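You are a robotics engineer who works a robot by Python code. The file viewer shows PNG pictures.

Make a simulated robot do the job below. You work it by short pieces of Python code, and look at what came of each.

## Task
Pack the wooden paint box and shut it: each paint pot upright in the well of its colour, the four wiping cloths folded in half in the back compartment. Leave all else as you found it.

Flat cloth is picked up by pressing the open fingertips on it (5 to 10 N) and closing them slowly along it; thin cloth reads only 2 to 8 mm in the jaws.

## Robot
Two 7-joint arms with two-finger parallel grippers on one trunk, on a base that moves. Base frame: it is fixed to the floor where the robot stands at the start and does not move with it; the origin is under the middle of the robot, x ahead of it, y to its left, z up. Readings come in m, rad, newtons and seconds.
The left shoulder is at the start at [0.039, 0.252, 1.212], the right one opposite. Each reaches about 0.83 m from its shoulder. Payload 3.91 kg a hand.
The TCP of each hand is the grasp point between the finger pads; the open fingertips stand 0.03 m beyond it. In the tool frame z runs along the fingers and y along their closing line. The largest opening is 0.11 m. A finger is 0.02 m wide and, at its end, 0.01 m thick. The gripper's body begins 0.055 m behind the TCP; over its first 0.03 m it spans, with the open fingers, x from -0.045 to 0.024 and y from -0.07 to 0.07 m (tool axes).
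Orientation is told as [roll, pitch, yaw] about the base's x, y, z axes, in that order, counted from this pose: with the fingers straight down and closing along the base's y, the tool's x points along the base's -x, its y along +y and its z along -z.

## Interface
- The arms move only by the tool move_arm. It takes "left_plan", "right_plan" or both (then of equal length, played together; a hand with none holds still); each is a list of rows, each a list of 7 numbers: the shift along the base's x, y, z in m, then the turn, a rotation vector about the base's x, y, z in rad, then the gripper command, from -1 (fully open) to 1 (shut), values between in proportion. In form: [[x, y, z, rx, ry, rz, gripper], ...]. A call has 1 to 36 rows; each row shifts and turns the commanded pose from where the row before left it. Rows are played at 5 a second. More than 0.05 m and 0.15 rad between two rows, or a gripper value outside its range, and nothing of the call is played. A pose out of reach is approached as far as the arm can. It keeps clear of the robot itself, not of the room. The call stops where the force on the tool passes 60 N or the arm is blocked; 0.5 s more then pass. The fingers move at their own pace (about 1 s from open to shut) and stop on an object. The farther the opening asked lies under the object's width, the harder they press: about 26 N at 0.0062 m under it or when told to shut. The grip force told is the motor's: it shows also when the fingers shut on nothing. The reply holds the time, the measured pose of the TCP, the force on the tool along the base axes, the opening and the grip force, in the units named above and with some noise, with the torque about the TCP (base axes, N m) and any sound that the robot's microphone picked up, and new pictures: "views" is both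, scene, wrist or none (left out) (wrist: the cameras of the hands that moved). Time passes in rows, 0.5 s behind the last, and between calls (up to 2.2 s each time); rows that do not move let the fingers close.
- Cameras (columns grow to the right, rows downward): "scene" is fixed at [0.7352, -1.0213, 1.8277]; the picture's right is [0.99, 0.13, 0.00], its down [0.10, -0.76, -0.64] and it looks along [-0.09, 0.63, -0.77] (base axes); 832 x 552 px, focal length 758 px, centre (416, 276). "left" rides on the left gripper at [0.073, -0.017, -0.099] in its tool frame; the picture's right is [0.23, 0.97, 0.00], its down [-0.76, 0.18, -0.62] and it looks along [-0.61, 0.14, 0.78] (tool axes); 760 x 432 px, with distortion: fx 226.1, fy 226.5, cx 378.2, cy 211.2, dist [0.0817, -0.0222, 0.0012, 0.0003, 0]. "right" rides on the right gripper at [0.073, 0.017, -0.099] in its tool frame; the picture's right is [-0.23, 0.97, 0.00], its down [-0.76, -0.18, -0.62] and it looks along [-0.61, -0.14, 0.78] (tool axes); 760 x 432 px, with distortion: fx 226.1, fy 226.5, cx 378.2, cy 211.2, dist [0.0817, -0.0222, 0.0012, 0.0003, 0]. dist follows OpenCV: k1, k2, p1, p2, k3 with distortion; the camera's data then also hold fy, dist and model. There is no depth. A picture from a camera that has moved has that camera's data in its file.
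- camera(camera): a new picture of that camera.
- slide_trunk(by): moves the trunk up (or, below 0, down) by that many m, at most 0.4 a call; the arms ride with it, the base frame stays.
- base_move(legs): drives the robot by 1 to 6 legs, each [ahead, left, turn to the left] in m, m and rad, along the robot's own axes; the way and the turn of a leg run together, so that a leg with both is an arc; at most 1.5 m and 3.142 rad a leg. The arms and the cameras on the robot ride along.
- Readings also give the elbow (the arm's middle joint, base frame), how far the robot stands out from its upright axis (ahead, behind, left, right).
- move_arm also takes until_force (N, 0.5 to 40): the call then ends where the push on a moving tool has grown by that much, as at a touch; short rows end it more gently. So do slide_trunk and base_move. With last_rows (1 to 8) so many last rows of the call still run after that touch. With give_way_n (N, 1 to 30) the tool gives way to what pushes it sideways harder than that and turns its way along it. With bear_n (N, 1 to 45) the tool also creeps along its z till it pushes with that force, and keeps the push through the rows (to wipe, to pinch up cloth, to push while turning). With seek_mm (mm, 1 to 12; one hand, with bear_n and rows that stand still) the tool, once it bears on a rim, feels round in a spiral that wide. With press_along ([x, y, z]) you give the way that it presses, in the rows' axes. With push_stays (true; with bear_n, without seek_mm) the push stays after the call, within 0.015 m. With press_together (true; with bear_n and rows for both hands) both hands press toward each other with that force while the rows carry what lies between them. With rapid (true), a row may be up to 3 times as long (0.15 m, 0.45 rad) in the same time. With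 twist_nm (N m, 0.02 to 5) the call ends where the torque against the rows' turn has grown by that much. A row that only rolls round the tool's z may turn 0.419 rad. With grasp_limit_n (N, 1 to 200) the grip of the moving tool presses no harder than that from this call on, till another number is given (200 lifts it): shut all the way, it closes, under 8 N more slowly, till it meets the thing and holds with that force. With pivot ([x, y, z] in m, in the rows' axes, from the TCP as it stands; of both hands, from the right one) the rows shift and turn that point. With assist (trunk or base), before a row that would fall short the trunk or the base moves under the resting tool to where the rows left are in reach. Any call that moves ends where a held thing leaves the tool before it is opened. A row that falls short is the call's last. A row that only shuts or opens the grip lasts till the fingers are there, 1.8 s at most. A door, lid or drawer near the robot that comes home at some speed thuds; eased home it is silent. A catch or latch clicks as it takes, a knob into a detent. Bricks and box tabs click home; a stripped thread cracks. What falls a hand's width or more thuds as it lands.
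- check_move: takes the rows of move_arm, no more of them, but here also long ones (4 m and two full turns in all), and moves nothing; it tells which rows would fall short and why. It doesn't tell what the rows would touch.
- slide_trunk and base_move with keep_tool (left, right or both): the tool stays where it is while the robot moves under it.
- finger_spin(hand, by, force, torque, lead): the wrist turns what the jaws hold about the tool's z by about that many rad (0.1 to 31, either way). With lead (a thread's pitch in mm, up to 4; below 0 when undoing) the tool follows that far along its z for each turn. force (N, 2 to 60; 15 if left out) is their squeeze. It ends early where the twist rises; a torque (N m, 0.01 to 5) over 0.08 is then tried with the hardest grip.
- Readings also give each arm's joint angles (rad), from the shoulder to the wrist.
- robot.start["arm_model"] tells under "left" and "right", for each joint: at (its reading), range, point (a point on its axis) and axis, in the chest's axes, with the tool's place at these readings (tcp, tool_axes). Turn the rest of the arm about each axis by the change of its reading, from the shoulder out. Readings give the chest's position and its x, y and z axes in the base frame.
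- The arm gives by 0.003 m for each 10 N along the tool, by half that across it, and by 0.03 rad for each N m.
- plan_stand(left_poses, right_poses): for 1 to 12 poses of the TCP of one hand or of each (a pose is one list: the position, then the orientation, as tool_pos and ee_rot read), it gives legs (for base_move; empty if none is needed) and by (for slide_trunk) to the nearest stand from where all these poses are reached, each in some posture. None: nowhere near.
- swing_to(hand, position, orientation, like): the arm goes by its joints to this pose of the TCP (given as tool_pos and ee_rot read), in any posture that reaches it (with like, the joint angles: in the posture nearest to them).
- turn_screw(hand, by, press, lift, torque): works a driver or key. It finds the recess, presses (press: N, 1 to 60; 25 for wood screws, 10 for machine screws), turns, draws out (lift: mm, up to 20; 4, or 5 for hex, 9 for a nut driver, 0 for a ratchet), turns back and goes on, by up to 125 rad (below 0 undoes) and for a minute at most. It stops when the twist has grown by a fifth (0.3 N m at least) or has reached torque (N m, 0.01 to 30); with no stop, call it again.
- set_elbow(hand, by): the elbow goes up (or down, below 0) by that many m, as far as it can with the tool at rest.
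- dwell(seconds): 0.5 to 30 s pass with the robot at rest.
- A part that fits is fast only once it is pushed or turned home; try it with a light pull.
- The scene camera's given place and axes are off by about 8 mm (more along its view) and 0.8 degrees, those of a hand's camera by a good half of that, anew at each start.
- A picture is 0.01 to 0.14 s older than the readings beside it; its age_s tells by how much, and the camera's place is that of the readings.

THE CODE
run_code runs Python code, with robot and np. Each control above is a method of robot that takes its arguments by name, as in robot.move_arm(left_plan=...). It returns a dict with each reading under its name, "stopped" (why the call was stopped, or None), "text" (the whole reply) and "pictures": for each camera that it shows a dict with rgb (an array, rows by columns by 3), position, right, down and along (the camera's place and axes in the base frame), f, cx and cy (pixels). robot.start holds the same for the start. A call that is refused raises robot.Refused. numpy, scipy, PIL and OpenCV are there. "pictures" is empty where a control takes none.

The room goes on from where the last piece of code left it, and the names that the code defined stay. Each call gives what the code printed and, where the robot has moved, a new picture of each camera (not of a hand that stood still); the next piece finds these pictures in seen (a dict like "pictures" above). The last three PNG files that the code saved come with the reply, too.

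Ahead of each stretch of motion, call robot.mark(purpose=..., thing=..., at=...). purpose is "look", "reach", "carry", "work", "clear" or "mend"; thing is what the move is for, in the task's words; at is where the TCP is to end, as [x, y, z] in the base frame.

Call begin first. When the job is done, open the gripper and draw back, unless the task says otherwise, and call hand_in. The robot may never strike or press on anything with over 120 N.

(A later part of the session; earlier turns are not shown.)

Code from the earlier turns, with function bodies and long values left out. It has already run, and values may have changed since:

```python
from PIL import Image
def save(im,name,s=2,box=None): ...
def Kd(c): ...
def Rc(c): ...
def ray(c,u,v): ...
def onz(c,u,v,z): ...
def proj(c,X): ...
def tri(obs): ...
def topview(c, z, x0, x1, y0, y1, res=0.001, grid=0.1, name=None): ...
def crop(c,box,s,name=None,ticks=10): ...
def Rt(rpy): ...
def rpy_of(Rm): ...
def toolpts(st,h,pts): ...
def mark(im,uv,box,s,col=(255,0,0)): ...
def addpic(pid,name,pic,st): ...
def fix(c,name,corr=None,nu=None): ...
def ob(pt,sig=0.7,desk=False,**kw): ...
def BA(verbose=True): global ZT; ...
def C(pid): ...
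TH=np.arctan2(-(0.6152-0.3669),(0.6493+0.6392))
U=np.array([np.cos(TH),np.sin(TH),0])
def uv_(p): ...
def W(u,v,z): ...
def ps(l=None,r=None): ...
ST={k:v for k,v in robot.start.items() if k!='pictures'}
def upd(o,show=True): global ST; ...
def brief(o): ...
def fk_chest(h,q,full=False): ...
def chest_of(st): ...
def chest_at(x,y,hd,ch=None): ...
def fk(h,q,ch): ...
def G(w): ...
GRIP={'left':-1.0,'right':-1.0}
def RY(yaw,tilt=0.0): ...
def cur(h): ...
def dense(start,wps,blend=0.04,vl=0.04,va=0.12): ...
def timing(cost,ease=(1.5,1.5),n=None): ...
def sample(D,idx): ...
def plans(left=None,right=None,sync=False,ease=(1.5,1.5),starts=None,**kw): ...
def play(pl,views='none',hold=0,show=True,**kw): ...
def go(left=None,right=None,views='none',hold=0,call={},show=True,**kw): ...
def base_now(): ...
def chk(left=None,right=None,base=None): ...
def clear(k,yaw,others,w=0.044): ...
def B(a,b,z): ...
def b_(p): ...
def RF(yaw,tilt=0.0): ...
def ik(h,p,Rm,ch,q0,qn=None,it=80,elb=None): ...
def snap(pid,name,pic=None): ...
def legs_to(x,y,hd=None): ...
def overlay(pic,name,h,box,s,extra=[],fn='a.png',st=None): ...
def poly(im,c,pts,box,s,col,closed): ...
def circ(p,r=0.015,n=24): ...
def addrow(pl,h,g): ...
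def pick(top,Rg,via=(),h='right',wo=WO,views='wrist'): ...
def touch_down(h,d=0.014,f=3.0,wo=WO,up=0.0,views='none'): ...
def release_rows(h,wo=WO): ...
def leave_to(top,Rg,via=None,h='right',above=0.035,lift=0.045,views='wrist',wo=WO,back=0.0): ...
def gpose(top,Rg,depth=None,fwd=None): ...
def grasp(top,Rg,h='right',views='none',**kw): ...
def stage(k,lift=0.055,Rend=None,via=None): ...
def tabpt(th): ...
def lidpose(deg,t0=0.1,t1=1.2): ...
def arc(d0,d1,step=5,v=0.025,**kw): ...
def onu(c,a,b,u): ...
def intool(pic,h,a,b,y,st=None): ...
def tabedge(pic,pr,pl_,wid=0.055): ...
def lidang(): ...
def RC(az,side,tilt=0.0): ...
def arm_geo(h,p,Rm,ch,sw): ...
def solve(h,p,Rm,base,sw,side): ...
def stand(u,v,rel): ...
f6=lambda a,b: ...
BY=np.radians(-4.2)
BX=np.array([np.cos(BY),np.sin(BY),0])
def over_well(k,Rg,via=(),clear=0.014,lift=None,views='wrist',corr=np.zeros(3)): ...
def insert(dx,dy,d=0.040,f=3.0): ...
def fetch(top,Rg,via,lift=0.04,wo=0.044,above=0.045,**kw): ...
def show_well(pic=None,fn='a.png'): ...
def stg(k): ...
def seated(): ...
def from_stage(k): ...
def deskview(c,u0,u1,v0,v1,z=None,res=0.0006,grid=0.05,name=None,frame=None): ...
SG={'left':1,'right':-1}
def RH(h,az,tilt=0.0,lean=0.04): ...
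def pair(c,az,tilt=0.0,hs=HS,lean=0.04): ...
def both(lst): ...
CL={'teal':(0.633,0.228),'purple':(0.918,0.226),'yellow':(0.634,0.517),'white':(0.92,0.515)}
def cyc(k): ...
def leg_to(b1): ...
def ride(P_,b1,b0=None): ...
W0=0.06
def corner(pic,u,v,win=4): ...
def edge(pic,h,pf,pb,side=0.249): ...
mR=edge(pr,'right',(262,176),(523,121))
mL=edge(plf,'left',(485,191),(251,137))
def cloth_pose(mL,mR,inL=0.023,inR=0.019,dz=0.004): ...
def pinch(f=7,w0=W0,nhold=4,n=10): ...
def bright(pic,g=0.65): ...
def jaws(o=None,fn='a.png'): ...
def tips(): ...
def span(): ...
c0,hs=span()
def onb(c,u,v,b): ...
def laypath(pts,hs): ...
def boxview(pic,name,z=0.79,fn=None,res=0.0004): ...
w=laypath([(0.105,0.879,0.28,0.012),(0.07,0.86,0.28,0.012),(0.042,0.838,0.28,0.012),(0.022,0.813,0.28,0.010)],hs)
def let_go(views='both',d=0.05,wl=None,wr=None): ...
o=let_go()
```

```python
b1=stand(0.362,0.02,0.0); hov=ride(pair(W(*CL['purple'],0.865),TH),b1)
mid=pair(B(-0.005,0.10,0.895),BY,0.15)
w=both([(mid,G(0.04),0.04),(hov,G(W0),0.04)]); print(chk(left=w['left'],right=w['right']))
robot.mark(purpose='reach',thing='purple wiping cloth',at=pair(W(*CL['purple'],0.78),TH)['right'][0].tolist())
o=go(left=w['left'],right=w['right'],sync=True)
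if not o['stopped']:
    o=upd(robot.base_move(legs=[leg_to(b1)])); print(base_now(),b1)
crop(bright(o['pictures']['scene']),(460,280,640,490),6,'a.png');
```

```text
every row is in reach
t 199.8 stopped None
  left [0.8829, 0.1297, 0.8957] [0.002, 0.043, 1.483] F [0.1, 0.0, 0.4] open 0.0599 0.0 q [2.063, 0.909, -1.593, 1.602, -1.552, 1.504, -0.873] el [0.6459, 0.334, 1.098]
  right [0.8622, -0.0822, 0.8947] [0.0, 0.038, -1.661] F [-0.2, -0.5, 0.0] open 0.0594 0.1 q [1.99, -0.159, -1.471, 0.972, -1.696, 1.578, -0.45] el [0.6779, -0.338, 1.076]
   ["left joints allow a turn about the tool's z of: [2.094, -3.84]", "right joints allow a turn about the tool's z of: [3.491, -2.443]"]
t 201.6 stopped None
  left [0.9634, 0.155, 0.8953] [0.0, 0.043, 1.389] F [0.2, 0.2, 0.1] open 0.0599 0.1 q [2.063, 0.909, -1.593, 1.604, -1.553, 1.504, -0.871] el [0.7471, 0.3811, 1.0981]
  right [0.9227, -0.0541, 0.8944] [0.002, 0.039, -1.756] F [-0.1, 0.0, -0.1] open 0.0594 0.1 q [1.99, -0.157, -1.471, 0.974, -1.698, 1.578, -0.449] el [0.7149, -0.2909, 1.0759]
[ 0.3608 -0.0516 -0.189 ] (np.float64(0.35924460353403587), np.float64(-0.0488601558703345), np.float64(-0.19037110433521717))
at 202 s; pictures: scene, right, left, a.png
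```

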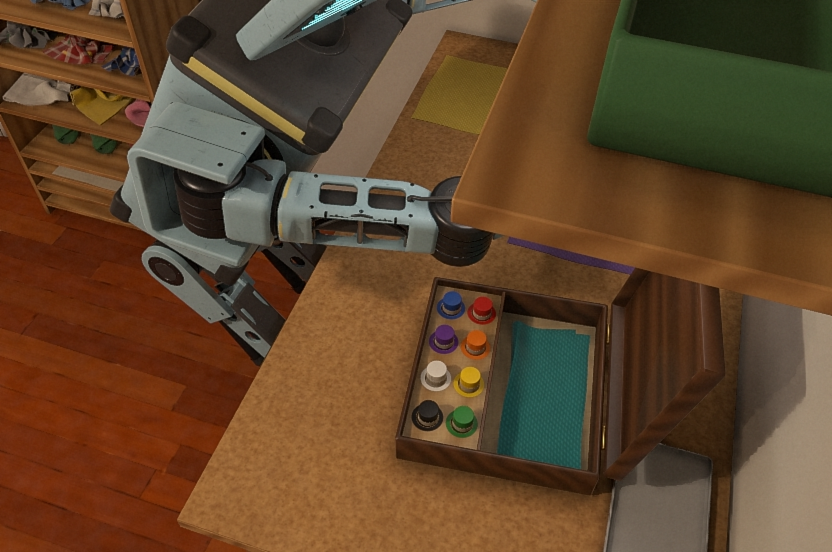

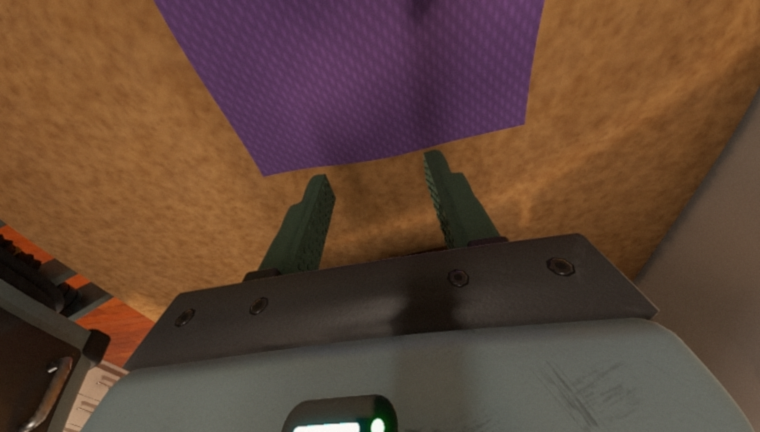

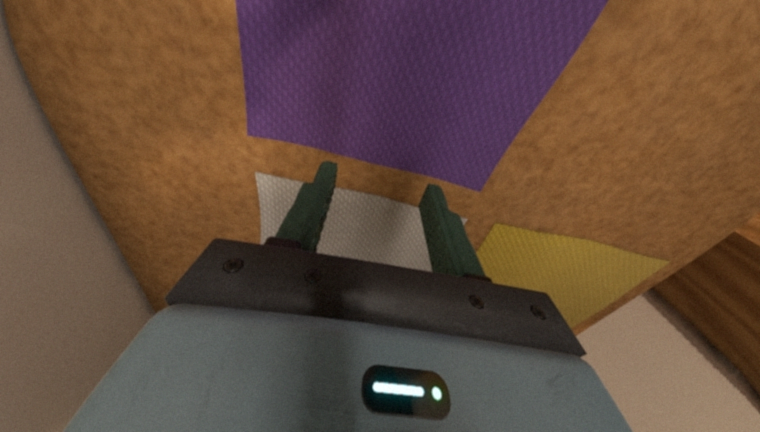

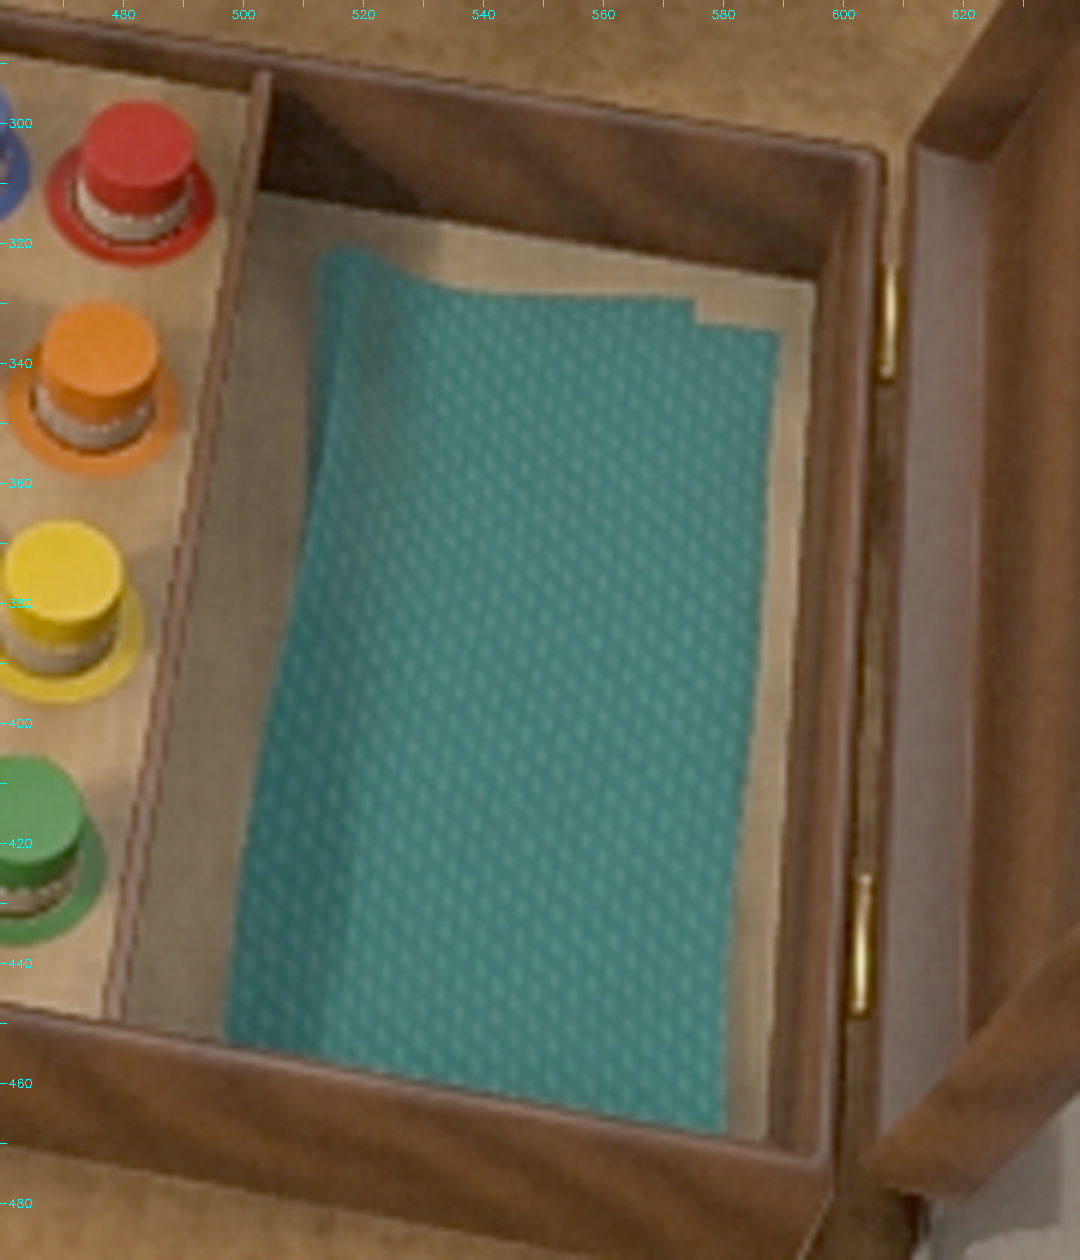

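```python
def pinch_cloth(k,rf,rb,lf,lb,bias=(0.008,0.006),n=8):
    global mL,mR
    pr=robot.camera(camera='right')['pictures']['right']; plf=robot.camera(camera='left')['pictures']['left']
    mR=edge(pr,'right',rf,rb); mL=edge(plf,'left',lf,lb)
    Pc=cloth_pose(mL+bias[0]*U,mR+bias[1]*U,inL=0.0245,inR=0.018,dz=0.005)
    print('span',np.linalg.norm(Pc['left'][0]-Pc['right'][0]))
    w=both([(Pc,G(W0),0.025)]); t=chk(left=w['left'],right=w['right'])
    if 'every row' not in t: print(t); return
    robot.mark(purpose='reach',thing=k+' wiping cloth',at=Pc['right'][0].tolist())
    o=go(left=w['left'],right=w['right'],sync=True,show=False)
    if o['stopped']: brief(o); return
    robot.mark(purpose='work',thing=k+' wiping cloth',at=Pc['right'][0].tolist())
    return pinch(n=n)
o=pinch_cloth('purple',(264,176),(524,123),(481,190),(248,135)); jaws()
```

```text
right [262.8326 176.3243] [523.9695 123.7791] at ZT [0.7917 0.1053] [1.0419 0.1016] len 0.2503 z 0.7820 mid [0.9169 0.1039] dir -0.8376905292515997
left [479.846  191.4693] [246.9912 135.0734] at ZT [0.7939 0.3603] [1.0388 0.3566] len 0.2449 z 0.7773 mid [0.916  0.3602] dir -0.854123576909268
span 0.21624949986551373
t 211.7 stopped None
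  left [0.9684, 0.1559, 0.8096] [0.0, 0.04, 1.381] F [-3.1, 0.3, 6.1] open 0.0065 3.0 q [1.908, 0.867, -1.621, 1.518, -1.644, 1.356, -0.915] el [0.751, 0.3699, 1.0601]
  right [0.9287, -0.0556, 0.8145] [0.0, 0.04, -1.761] F [-4.7, -0.2, 7.7] open 0.0077 4.0 q [1.869, -0.199, -1.543, 0.846, -1.756, 1.452, -0.518] el [0.7077, -0.2761, 1.036]
   ["left joints allow a turn about the tool's z of: [2.094, -3.84]", "right joints allow a turn about the tool's z of: [3.491, -2.443]"]
at 212 s; pictures: scene, right, left, a.png
```

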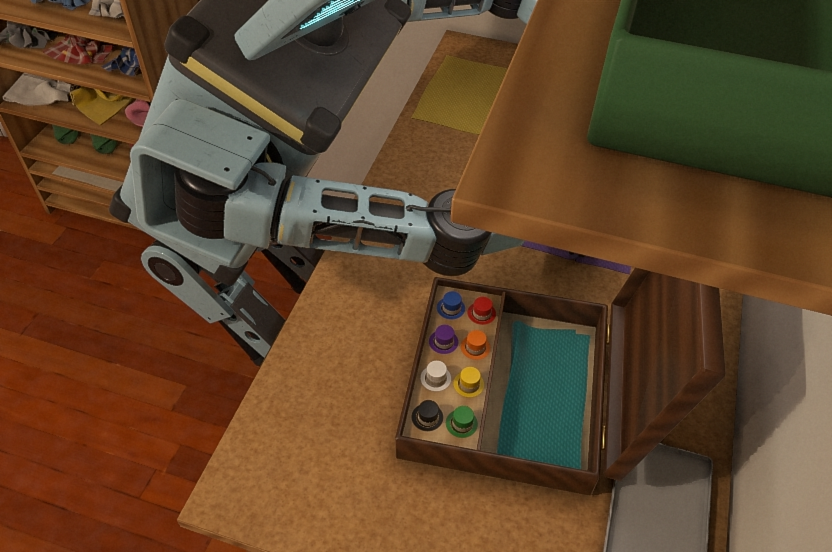

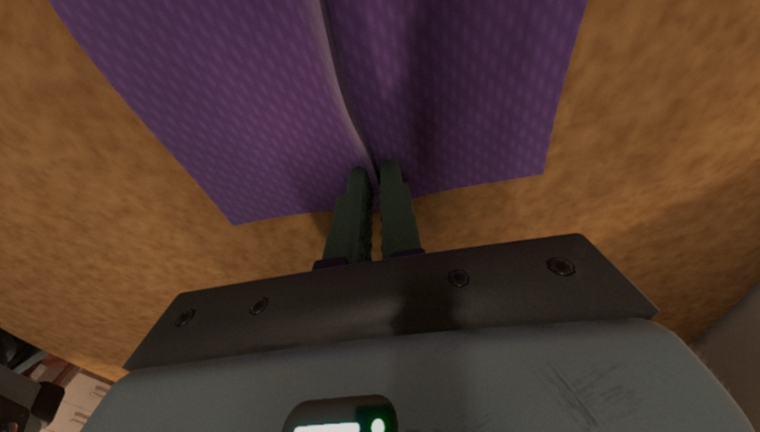

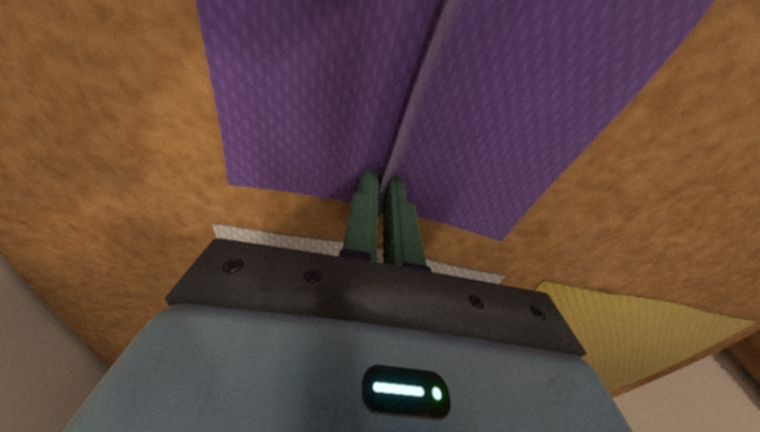

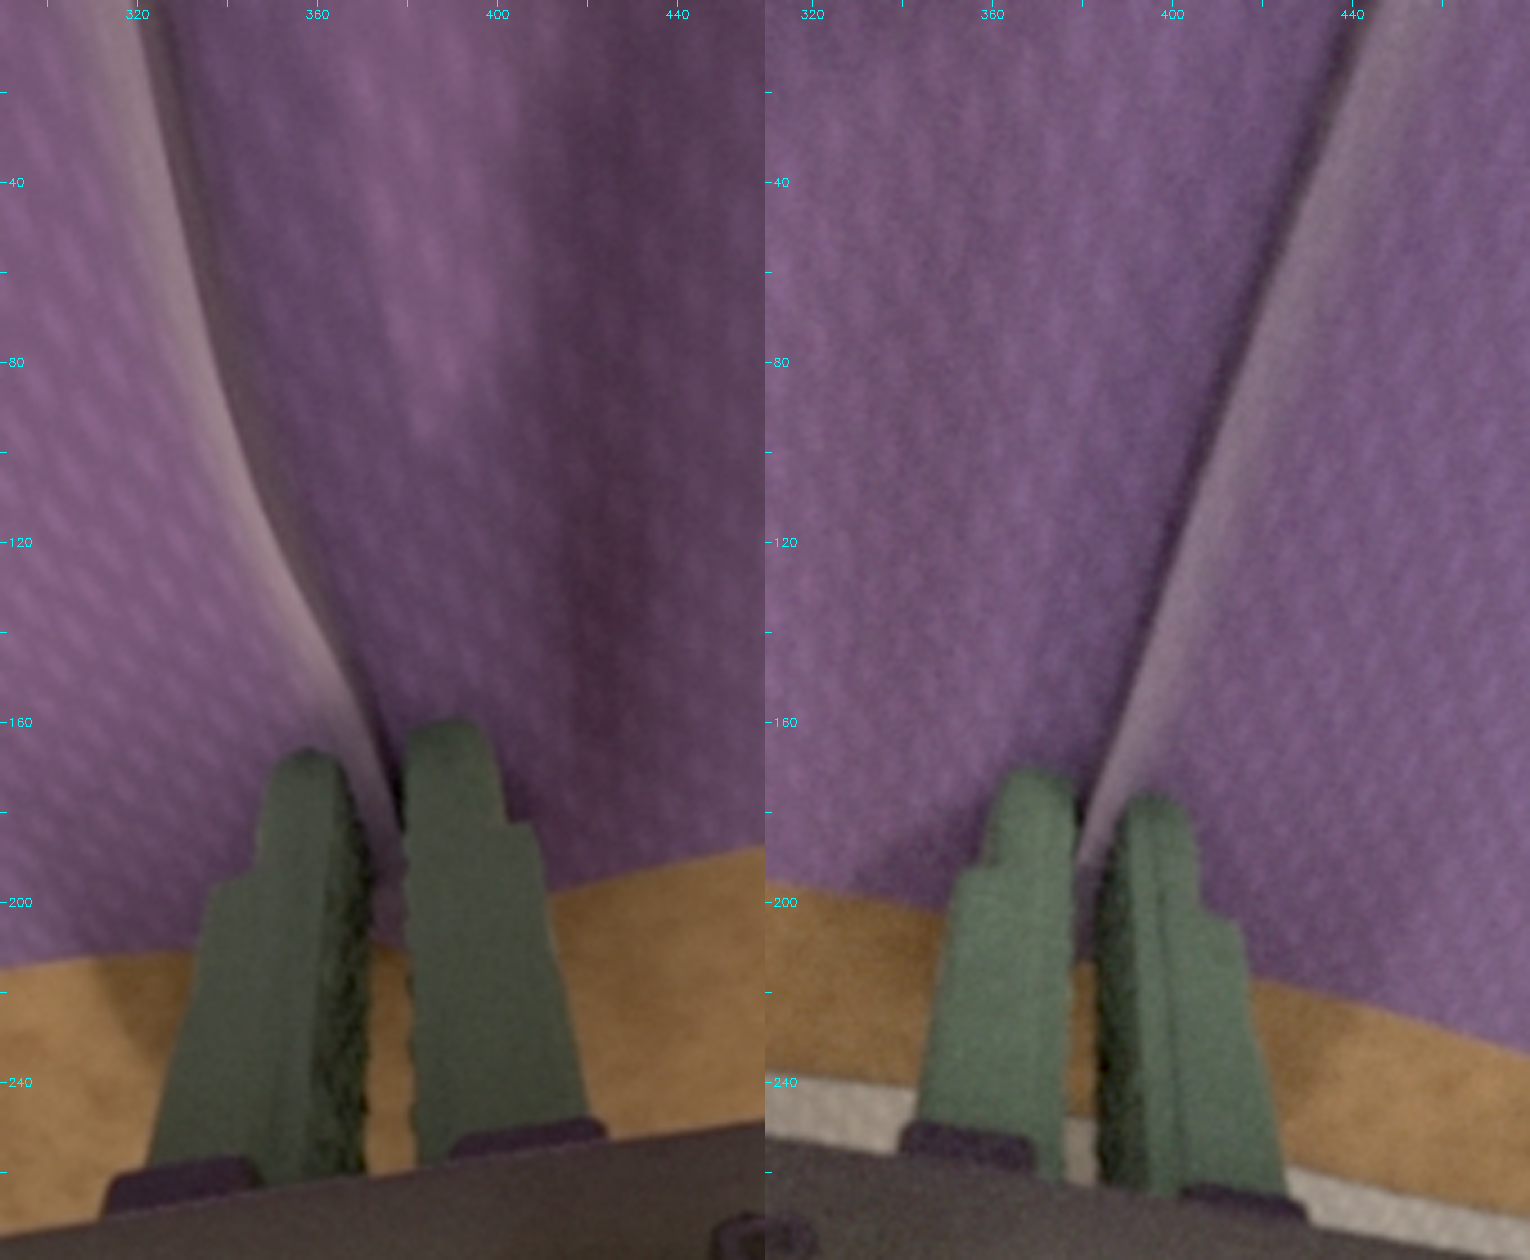

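```python
def flaps(rf,rb,lf,lb):
    for h,a,b,z in[('right',rf,rb,mR[2]),('left',lf,lb,mL[2])]:
        pic=robot.camera(camera=h)['pictures'][h]; c=fix(pic,h); A,Bk=uv_(onz(c,*corner(pic,*a),z)),uv_(onz(c,*corner(pic,*b),z))
        t=uv_(tips()[h]-cur(h)[1][:,1]*(0.0015 if h=='right' else 0.001)); print(h,'front %.4f back %.4f'%(t[0]-A[0],Bk[0]-t[0]),'mid',(A[0]+Bk[0])/2)
flaps((233,224),(543,174),(502,240),(229,183))
def lift_cloth(k):
    robot.mark(purpose='carry',thing=k+' wiping cloth',at=pair(B(0.022,0,0.82),BY,0.28)['right'][0].tolist())
    w={h:[(cur(h)[0]+[0,0,0.010],cur(h)[1],1,0.005),(cur(h)[0]+[0,0,0.05],cur(h)[1],1,0.016)] for h in SG}
    pl=plans(left=w['left'],right=w['right'],sync=True,blend=0)
    pl={h:np.vstack([[0]*6+[1]]*2+[pl[h]]) for h in SG}
    return play(pl,'both')
o=lift_cloth('purple'); jaws()
```

```text
right front 0.1102 back 0.0995 mid 0.9155843096114265
left front 0.1100 back 0.0984 mid 0.9166333455527729
t 214.0 stopped None
  left [0.9698, 0.1559, 0.8565] [0.0, 0.042, 1.38] F [0.1, 0.2, 0.0] open 0.0023 26.2 q [1.976, 0.888, -1.581, 1.557, -1.606, 1.449, -0.904] el [0.75, 0.3761, 1.0779]
  right [0.9303, -0.0561, 0.8594] [-0.002, 0.038, -1.761] F [-0.4, -0.1, -0.2] open 0.0025 22.4 q [1.941, -0.18, -1.504, 0.902, -1.719, 1.52, -0.49] el [0.713, -0.2828, 1.0591]
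   ["left joints allow a turn about the tool's z of: [2.094, -3.84]", "right joints allow a turn about the tool's z of: [3.491, -2.443]"]
at 214 s; pictures: scene, right, left, a.png
```

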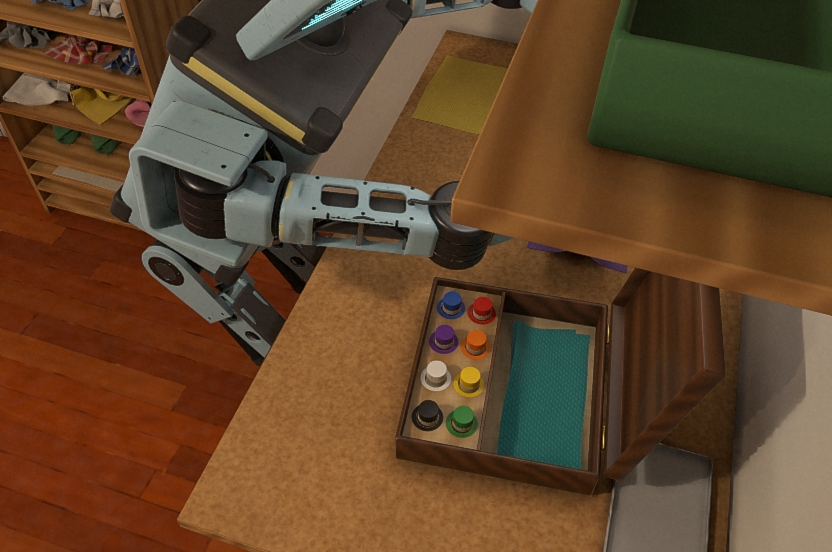

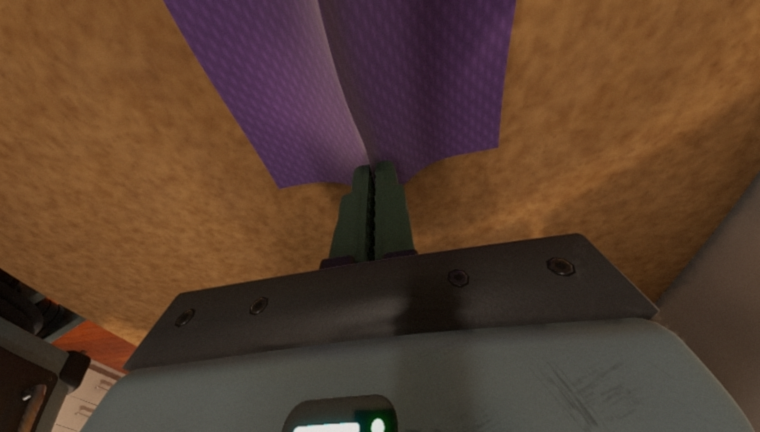

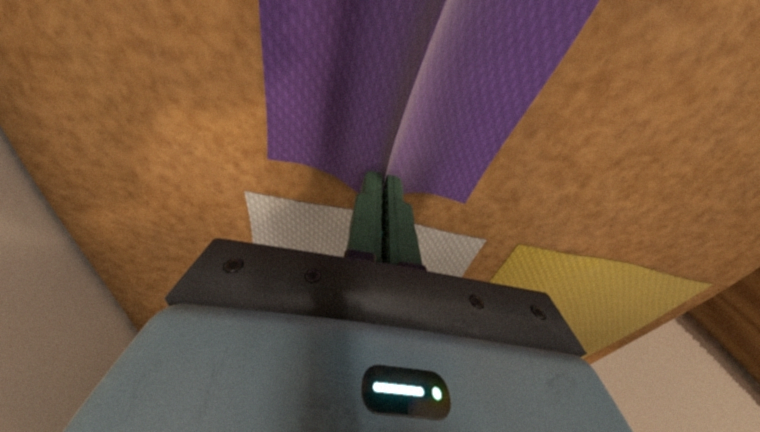

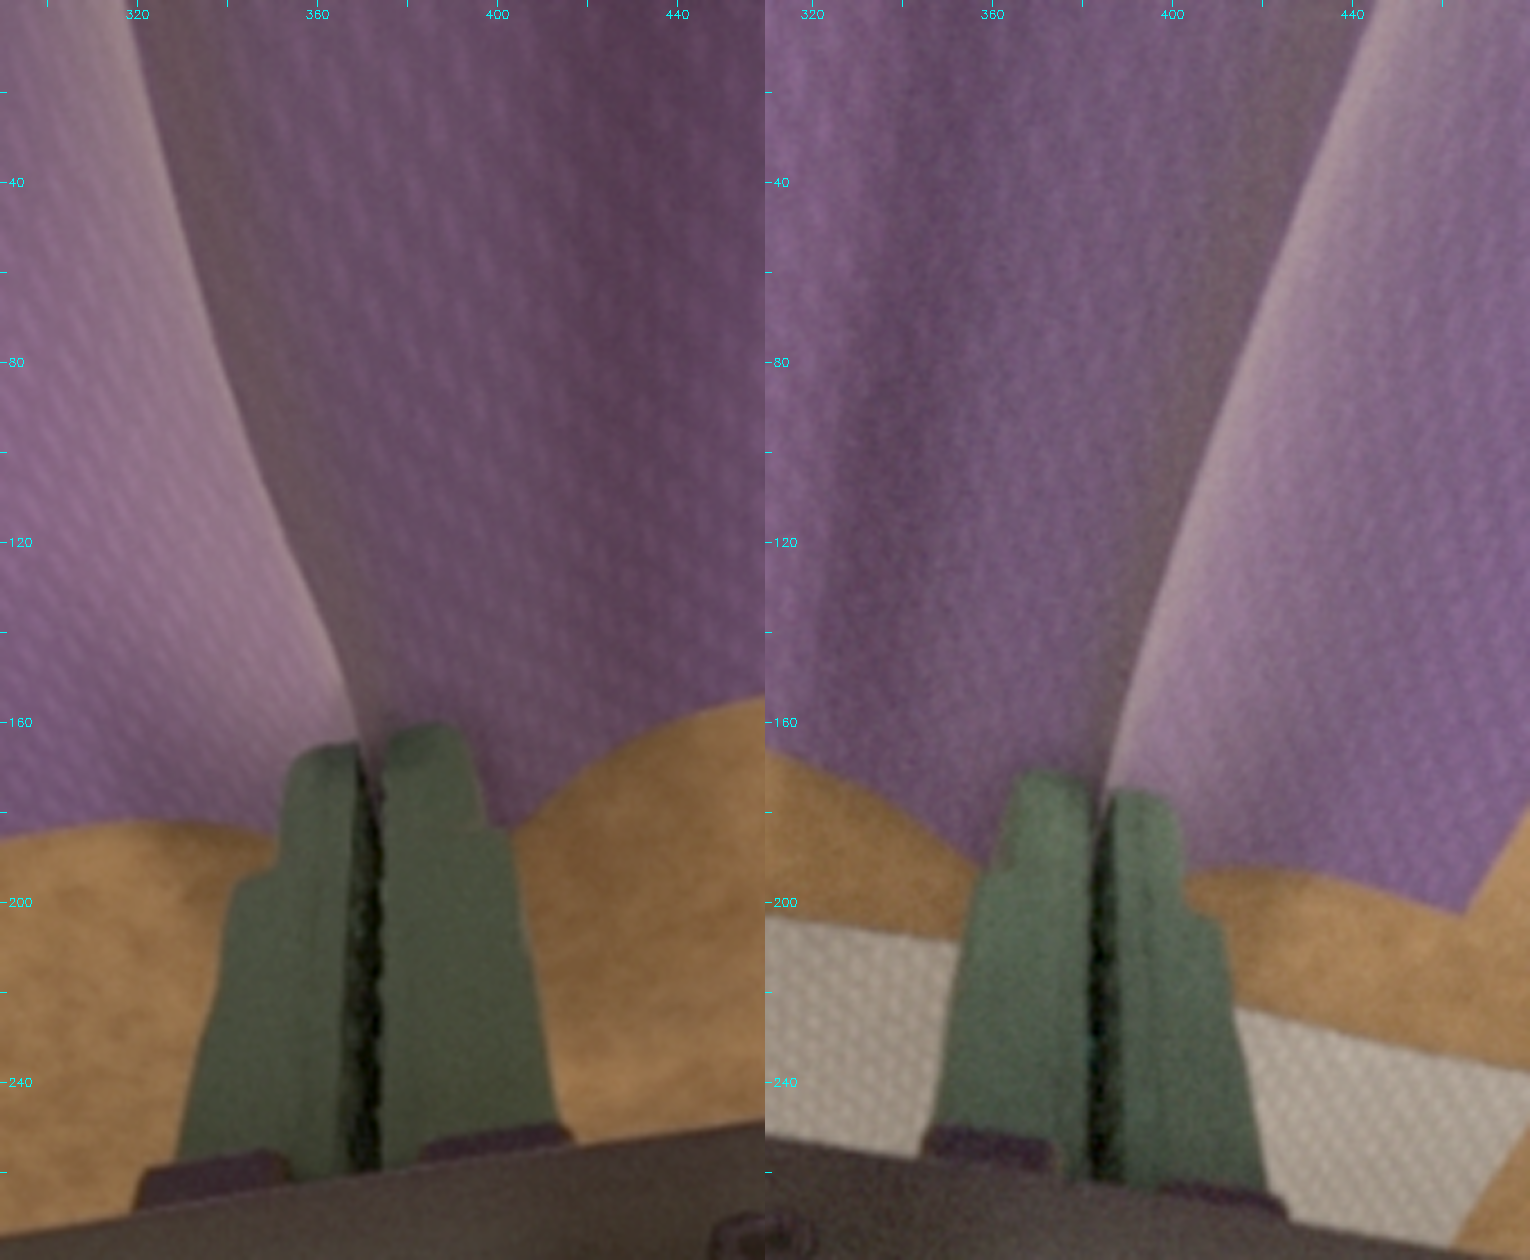

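```python
c0,hs=span(); u0,v0=uv_(c0); print(u0,v0,hs)
lst=[(pair(W(u0-0.005,v0,0.90),TH,0,hs),1,0.022),(pair(W(0.89,v0-0.02,0.98),TH,0.1,hs),1,0.025),(pair(W(0.88,0.05,0.99),TH+0.06,0.25,hs),1,0.03),(pair(B(0.065,0,0.985),BY,0.32,hs),1,0.03),(pair(B(0.095,0,0.93),BY,0.32,hs),1,0.018)]
rest=[(pair(B(a,0,z),BY,0.32,hs),1,0.01) for a,z in[(0.128,0.9),(0.02,0.823)]]
w=both(lst+rest); t=chk(left=w['left'],right=w['right']); print(t)
if 'every row' in t:
    w=both(lst); o=go(left=w['left'],right=w['right'],sync=True,views='both',hold=2,ease=(2,3),blend=0.04)
    crop(bright(o['pictures']['scene']),(480,280,660,490),6,'a.png');
```

```text
0.9234138675186477 0.22871015632705735 0.10662439030499607
every row is in reach
t 219.7 stopped None
  left [0.9045, -0.2609, 0.9576] [-0.316, 0.031, 1.484] F [0.0, -0.3, 0.2] open 0.0023 26.2 q [2.18, -0.129, -1.602, 1.143, -1.77, 1.48, -0.178] el [0.7819, 0.0519, 1.1351]
  right [0.888, -0.4759, 0.9586] [0.318, 0.039, -1.634] F [-0.3, 0.2, 0.0] open 0.0025 22.5 q [1.976, 0.946, -1.318, 1.655, -1.761, 1.452, -0.997] el [0.5491, -0.5998, 1.089]
   ["left joints allow a turn about the tool's z of: [2.793, -3.491]", "right joints allow a turn about the tool's z of: [4.014, -1.92]"]
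at 220 s; pictures: scene, right, left, a.png
```

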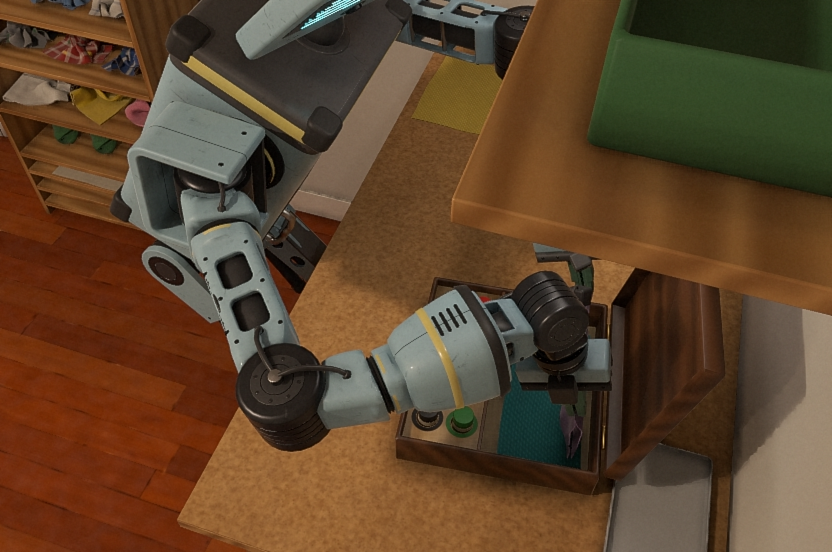

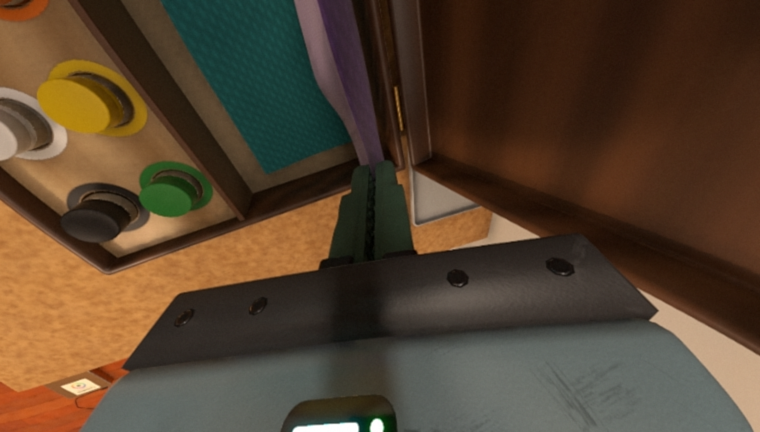

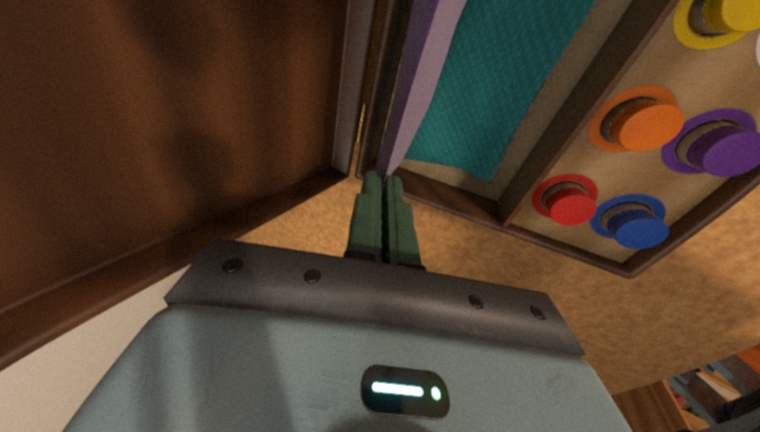

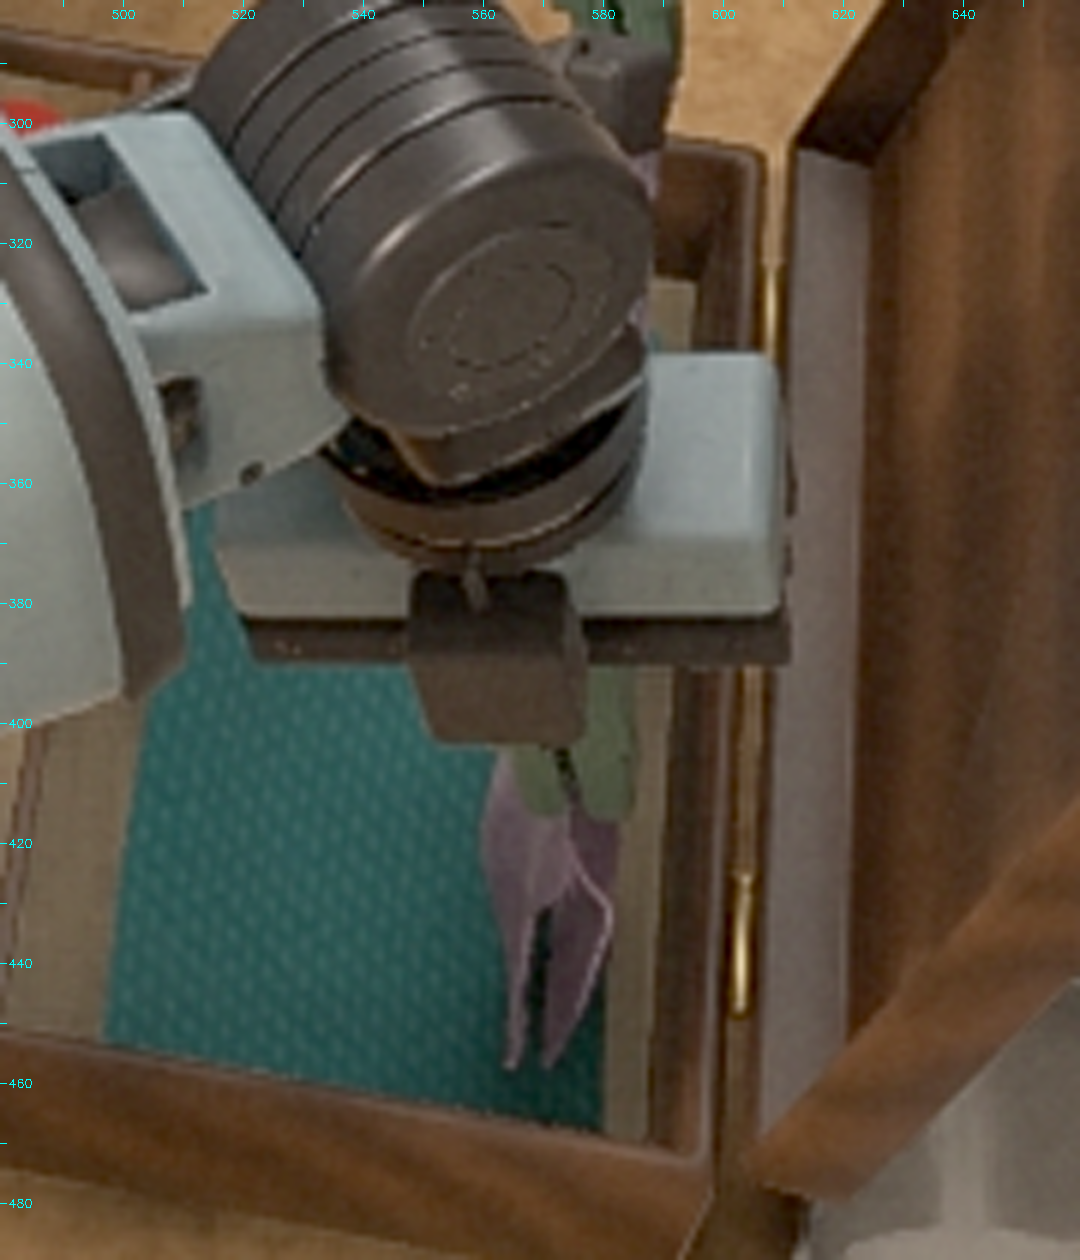

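```python
print(span(), b_(tips()['left']), b_(tips()['right']))
w=laypath([(0.125,0.905,0.32,0.014),(0.128,0.895,0.32,0.008),(0.105,0.886,0.32,0.010),(0.07,0.867,0.32,0.012),(0.042,0.846,0.31,0.012),(0.020,0.823,0.30,0.010)],hs)
print(chk(left=w['left'],right=w['right']))
pl=plans(left=w['left'],right=w['right'],sync=True,blend=0.01); print(len(pl['left']))
for c in ['scene','left','right']:
    p=robot.camera(camera=c)['pictures'][c]
    from PIL import Image
    Image.fromarray(p['rgb']).save(f'now_{c}.png')
```

```text
(array([ 0.9056, -0.369 ,  0.9296]), np.float64(0.10670839048471131)) [0.0953 0.1068 0.9291] [ 0.0946 -0.1066  0.9301]
every row is in reach
18
at 220 s; pictures: scene, now_scene.png, now_left.png, now_right.png
```

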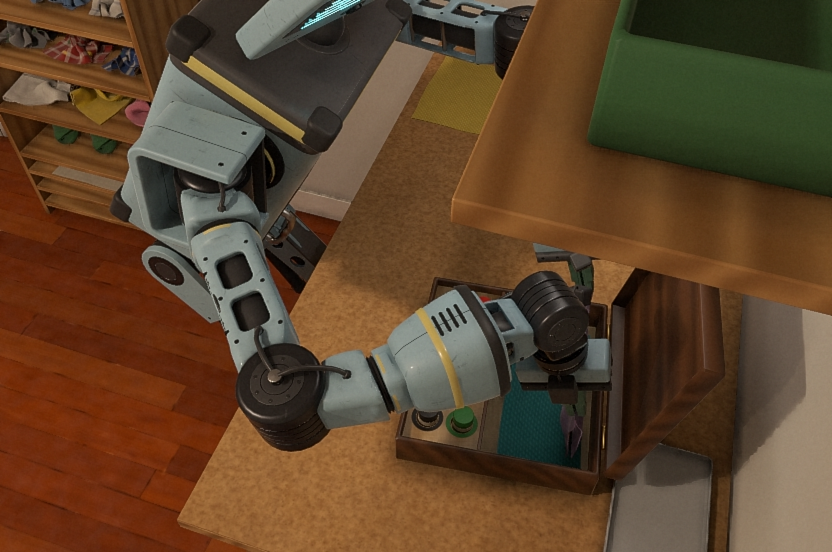

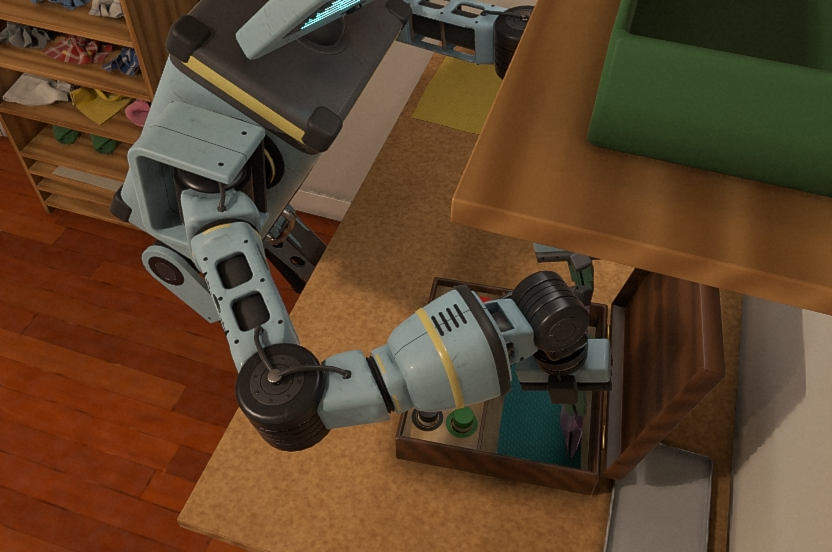

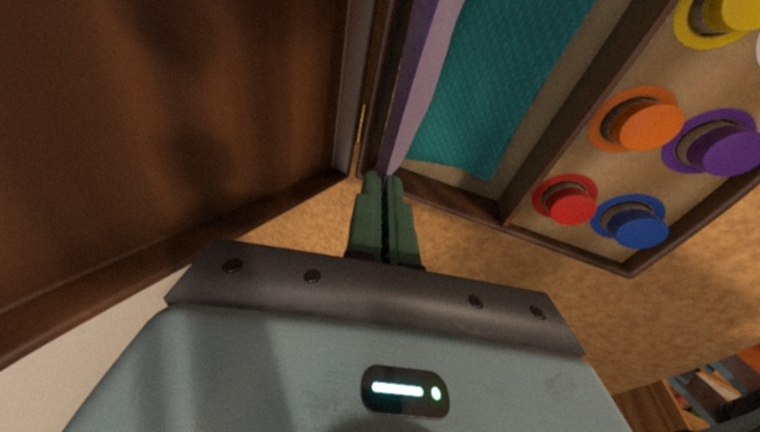

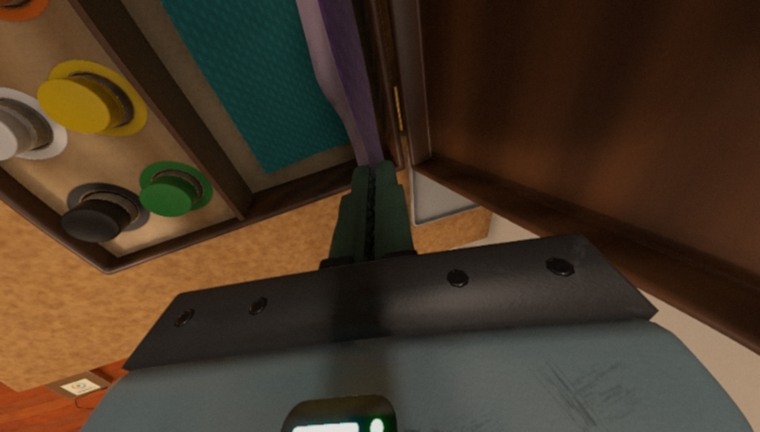

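```python
w=laypath([(0.118,0.907,0.32,0.014),(0.122,0.896,0.32,0.008),(0.102,0.886,0.32,0.010),(0.07,0.867,0.32,0.012),(0.042,0.846,0.31,0.012),(0.021,0.824,0.30,0.010)],hs)
o=go(left=w['left'],right=w['right'],sync=True,views='both',hold=1,blend=0.01)
print(b_(tips()['left']), b_(tips()['right']))
crop(robot.camera(camera='scene')['pictures']['scene'],(440,300,640,500),4,'sc.png')
```

```text
t 224.3 stopped None
  left [0.8314, -0.2552, 0.8525] [-0.3, 0.044, 1.493] F [0.2, -0.7, 0.3] open 0.0023 25.8 q [2.032, -0.098, -1.721, 1.414, -1.909, 1.401, 0.113] el [0.7871, 0.062, 1.081]
  right [0.8153, -0.471, 0.8525] [0.307, 0.042, -1.627] F [-0.3, 0.2, -0.3] open 0.0025 22.0 q [1.784, 1.131, -1.412, 1.927, -1.894, 1.241, -0.873] el [0.488, -0.625, 1.0578]
   ["left joints allow a turn about the tool's z of: [3.142, -3.316]", "right joints allow a turn about the tool's z of: [3.84, -2.094]"]
[0.0215 0.1069 0.8239] [ 0.0214 -0.1069  0.8239]
at 224 s; pictures: scene, right, left, sc.png
```

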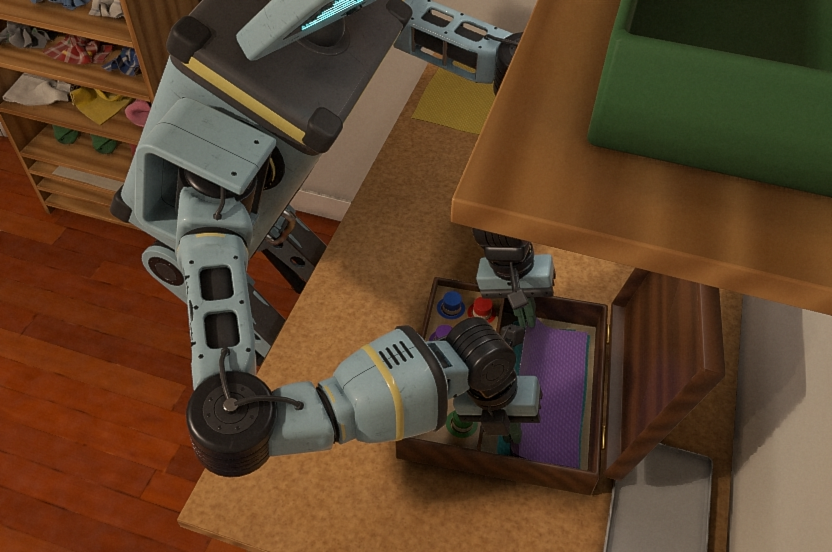

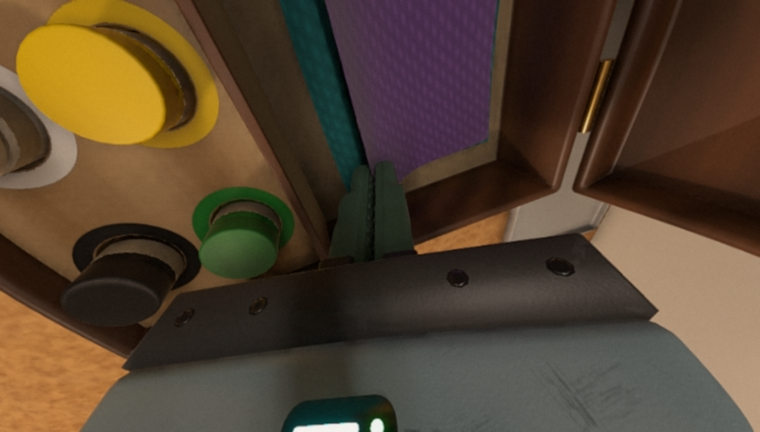

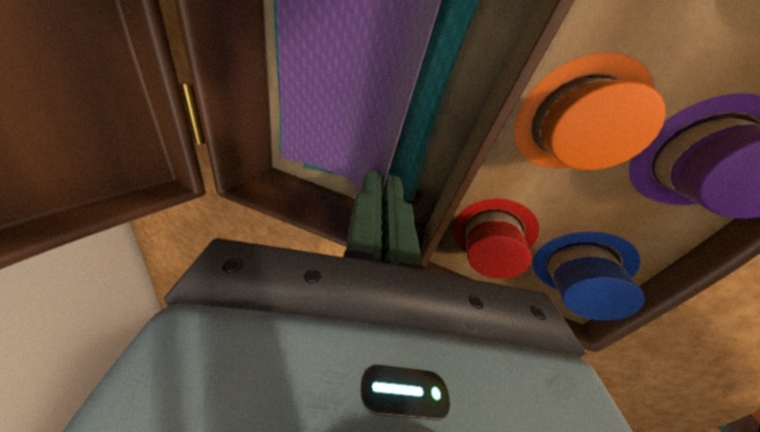

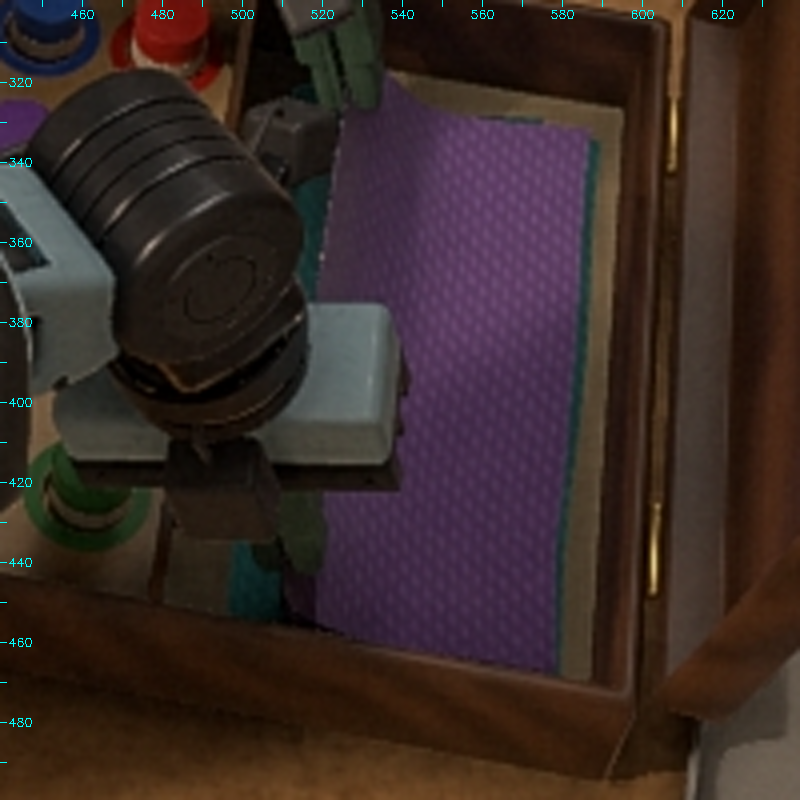

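```python
robot.mark(purpose='clear',thing='purple wiping cloth',at=(cur('right')[0]-0.05*cur('right')[1][:,2]).tolist())
o=let_go()
print(b_(tips()['left']), b_(tips()['right']))
crop(robot.camera(camera='scene')['pictures']['scene'],(440,300,640,500),4,'sc.png')
```

```text
t 226.3 stopped None
  left [0.809, -0.2511, 0.9007] [-0.3, 0.044, 1.493] F [0.4, -0.2, 0.1] open 0.0184 0.1 q [2.105, -0.082, -1.656, 1.52, -1.852, 1.489, 0.169] el [0.79, 0.0669, 1.1072]
  right [0.7919, -0.4718, 0.9004] [0.3, 0.04, -1.627] F [-0.4, -0.2, -0.1] open 0.0185 0.0 q [1.845, 1.199, -1.353, 2.026, -1.813, 1.346, -0.866] el [0.4688, -0.6319, 1.074]
   ["left joints allow a turn about the tool's z of: [3.142, -3.142]", "right joints allow a turn about the tool's z of: [3.84, -2.094]"]
[-0.0011  0.1093  0.8721] [-0.002  -0.1095  0.8718]
at 226 s; pictures: scene, right, left, sc.png
```

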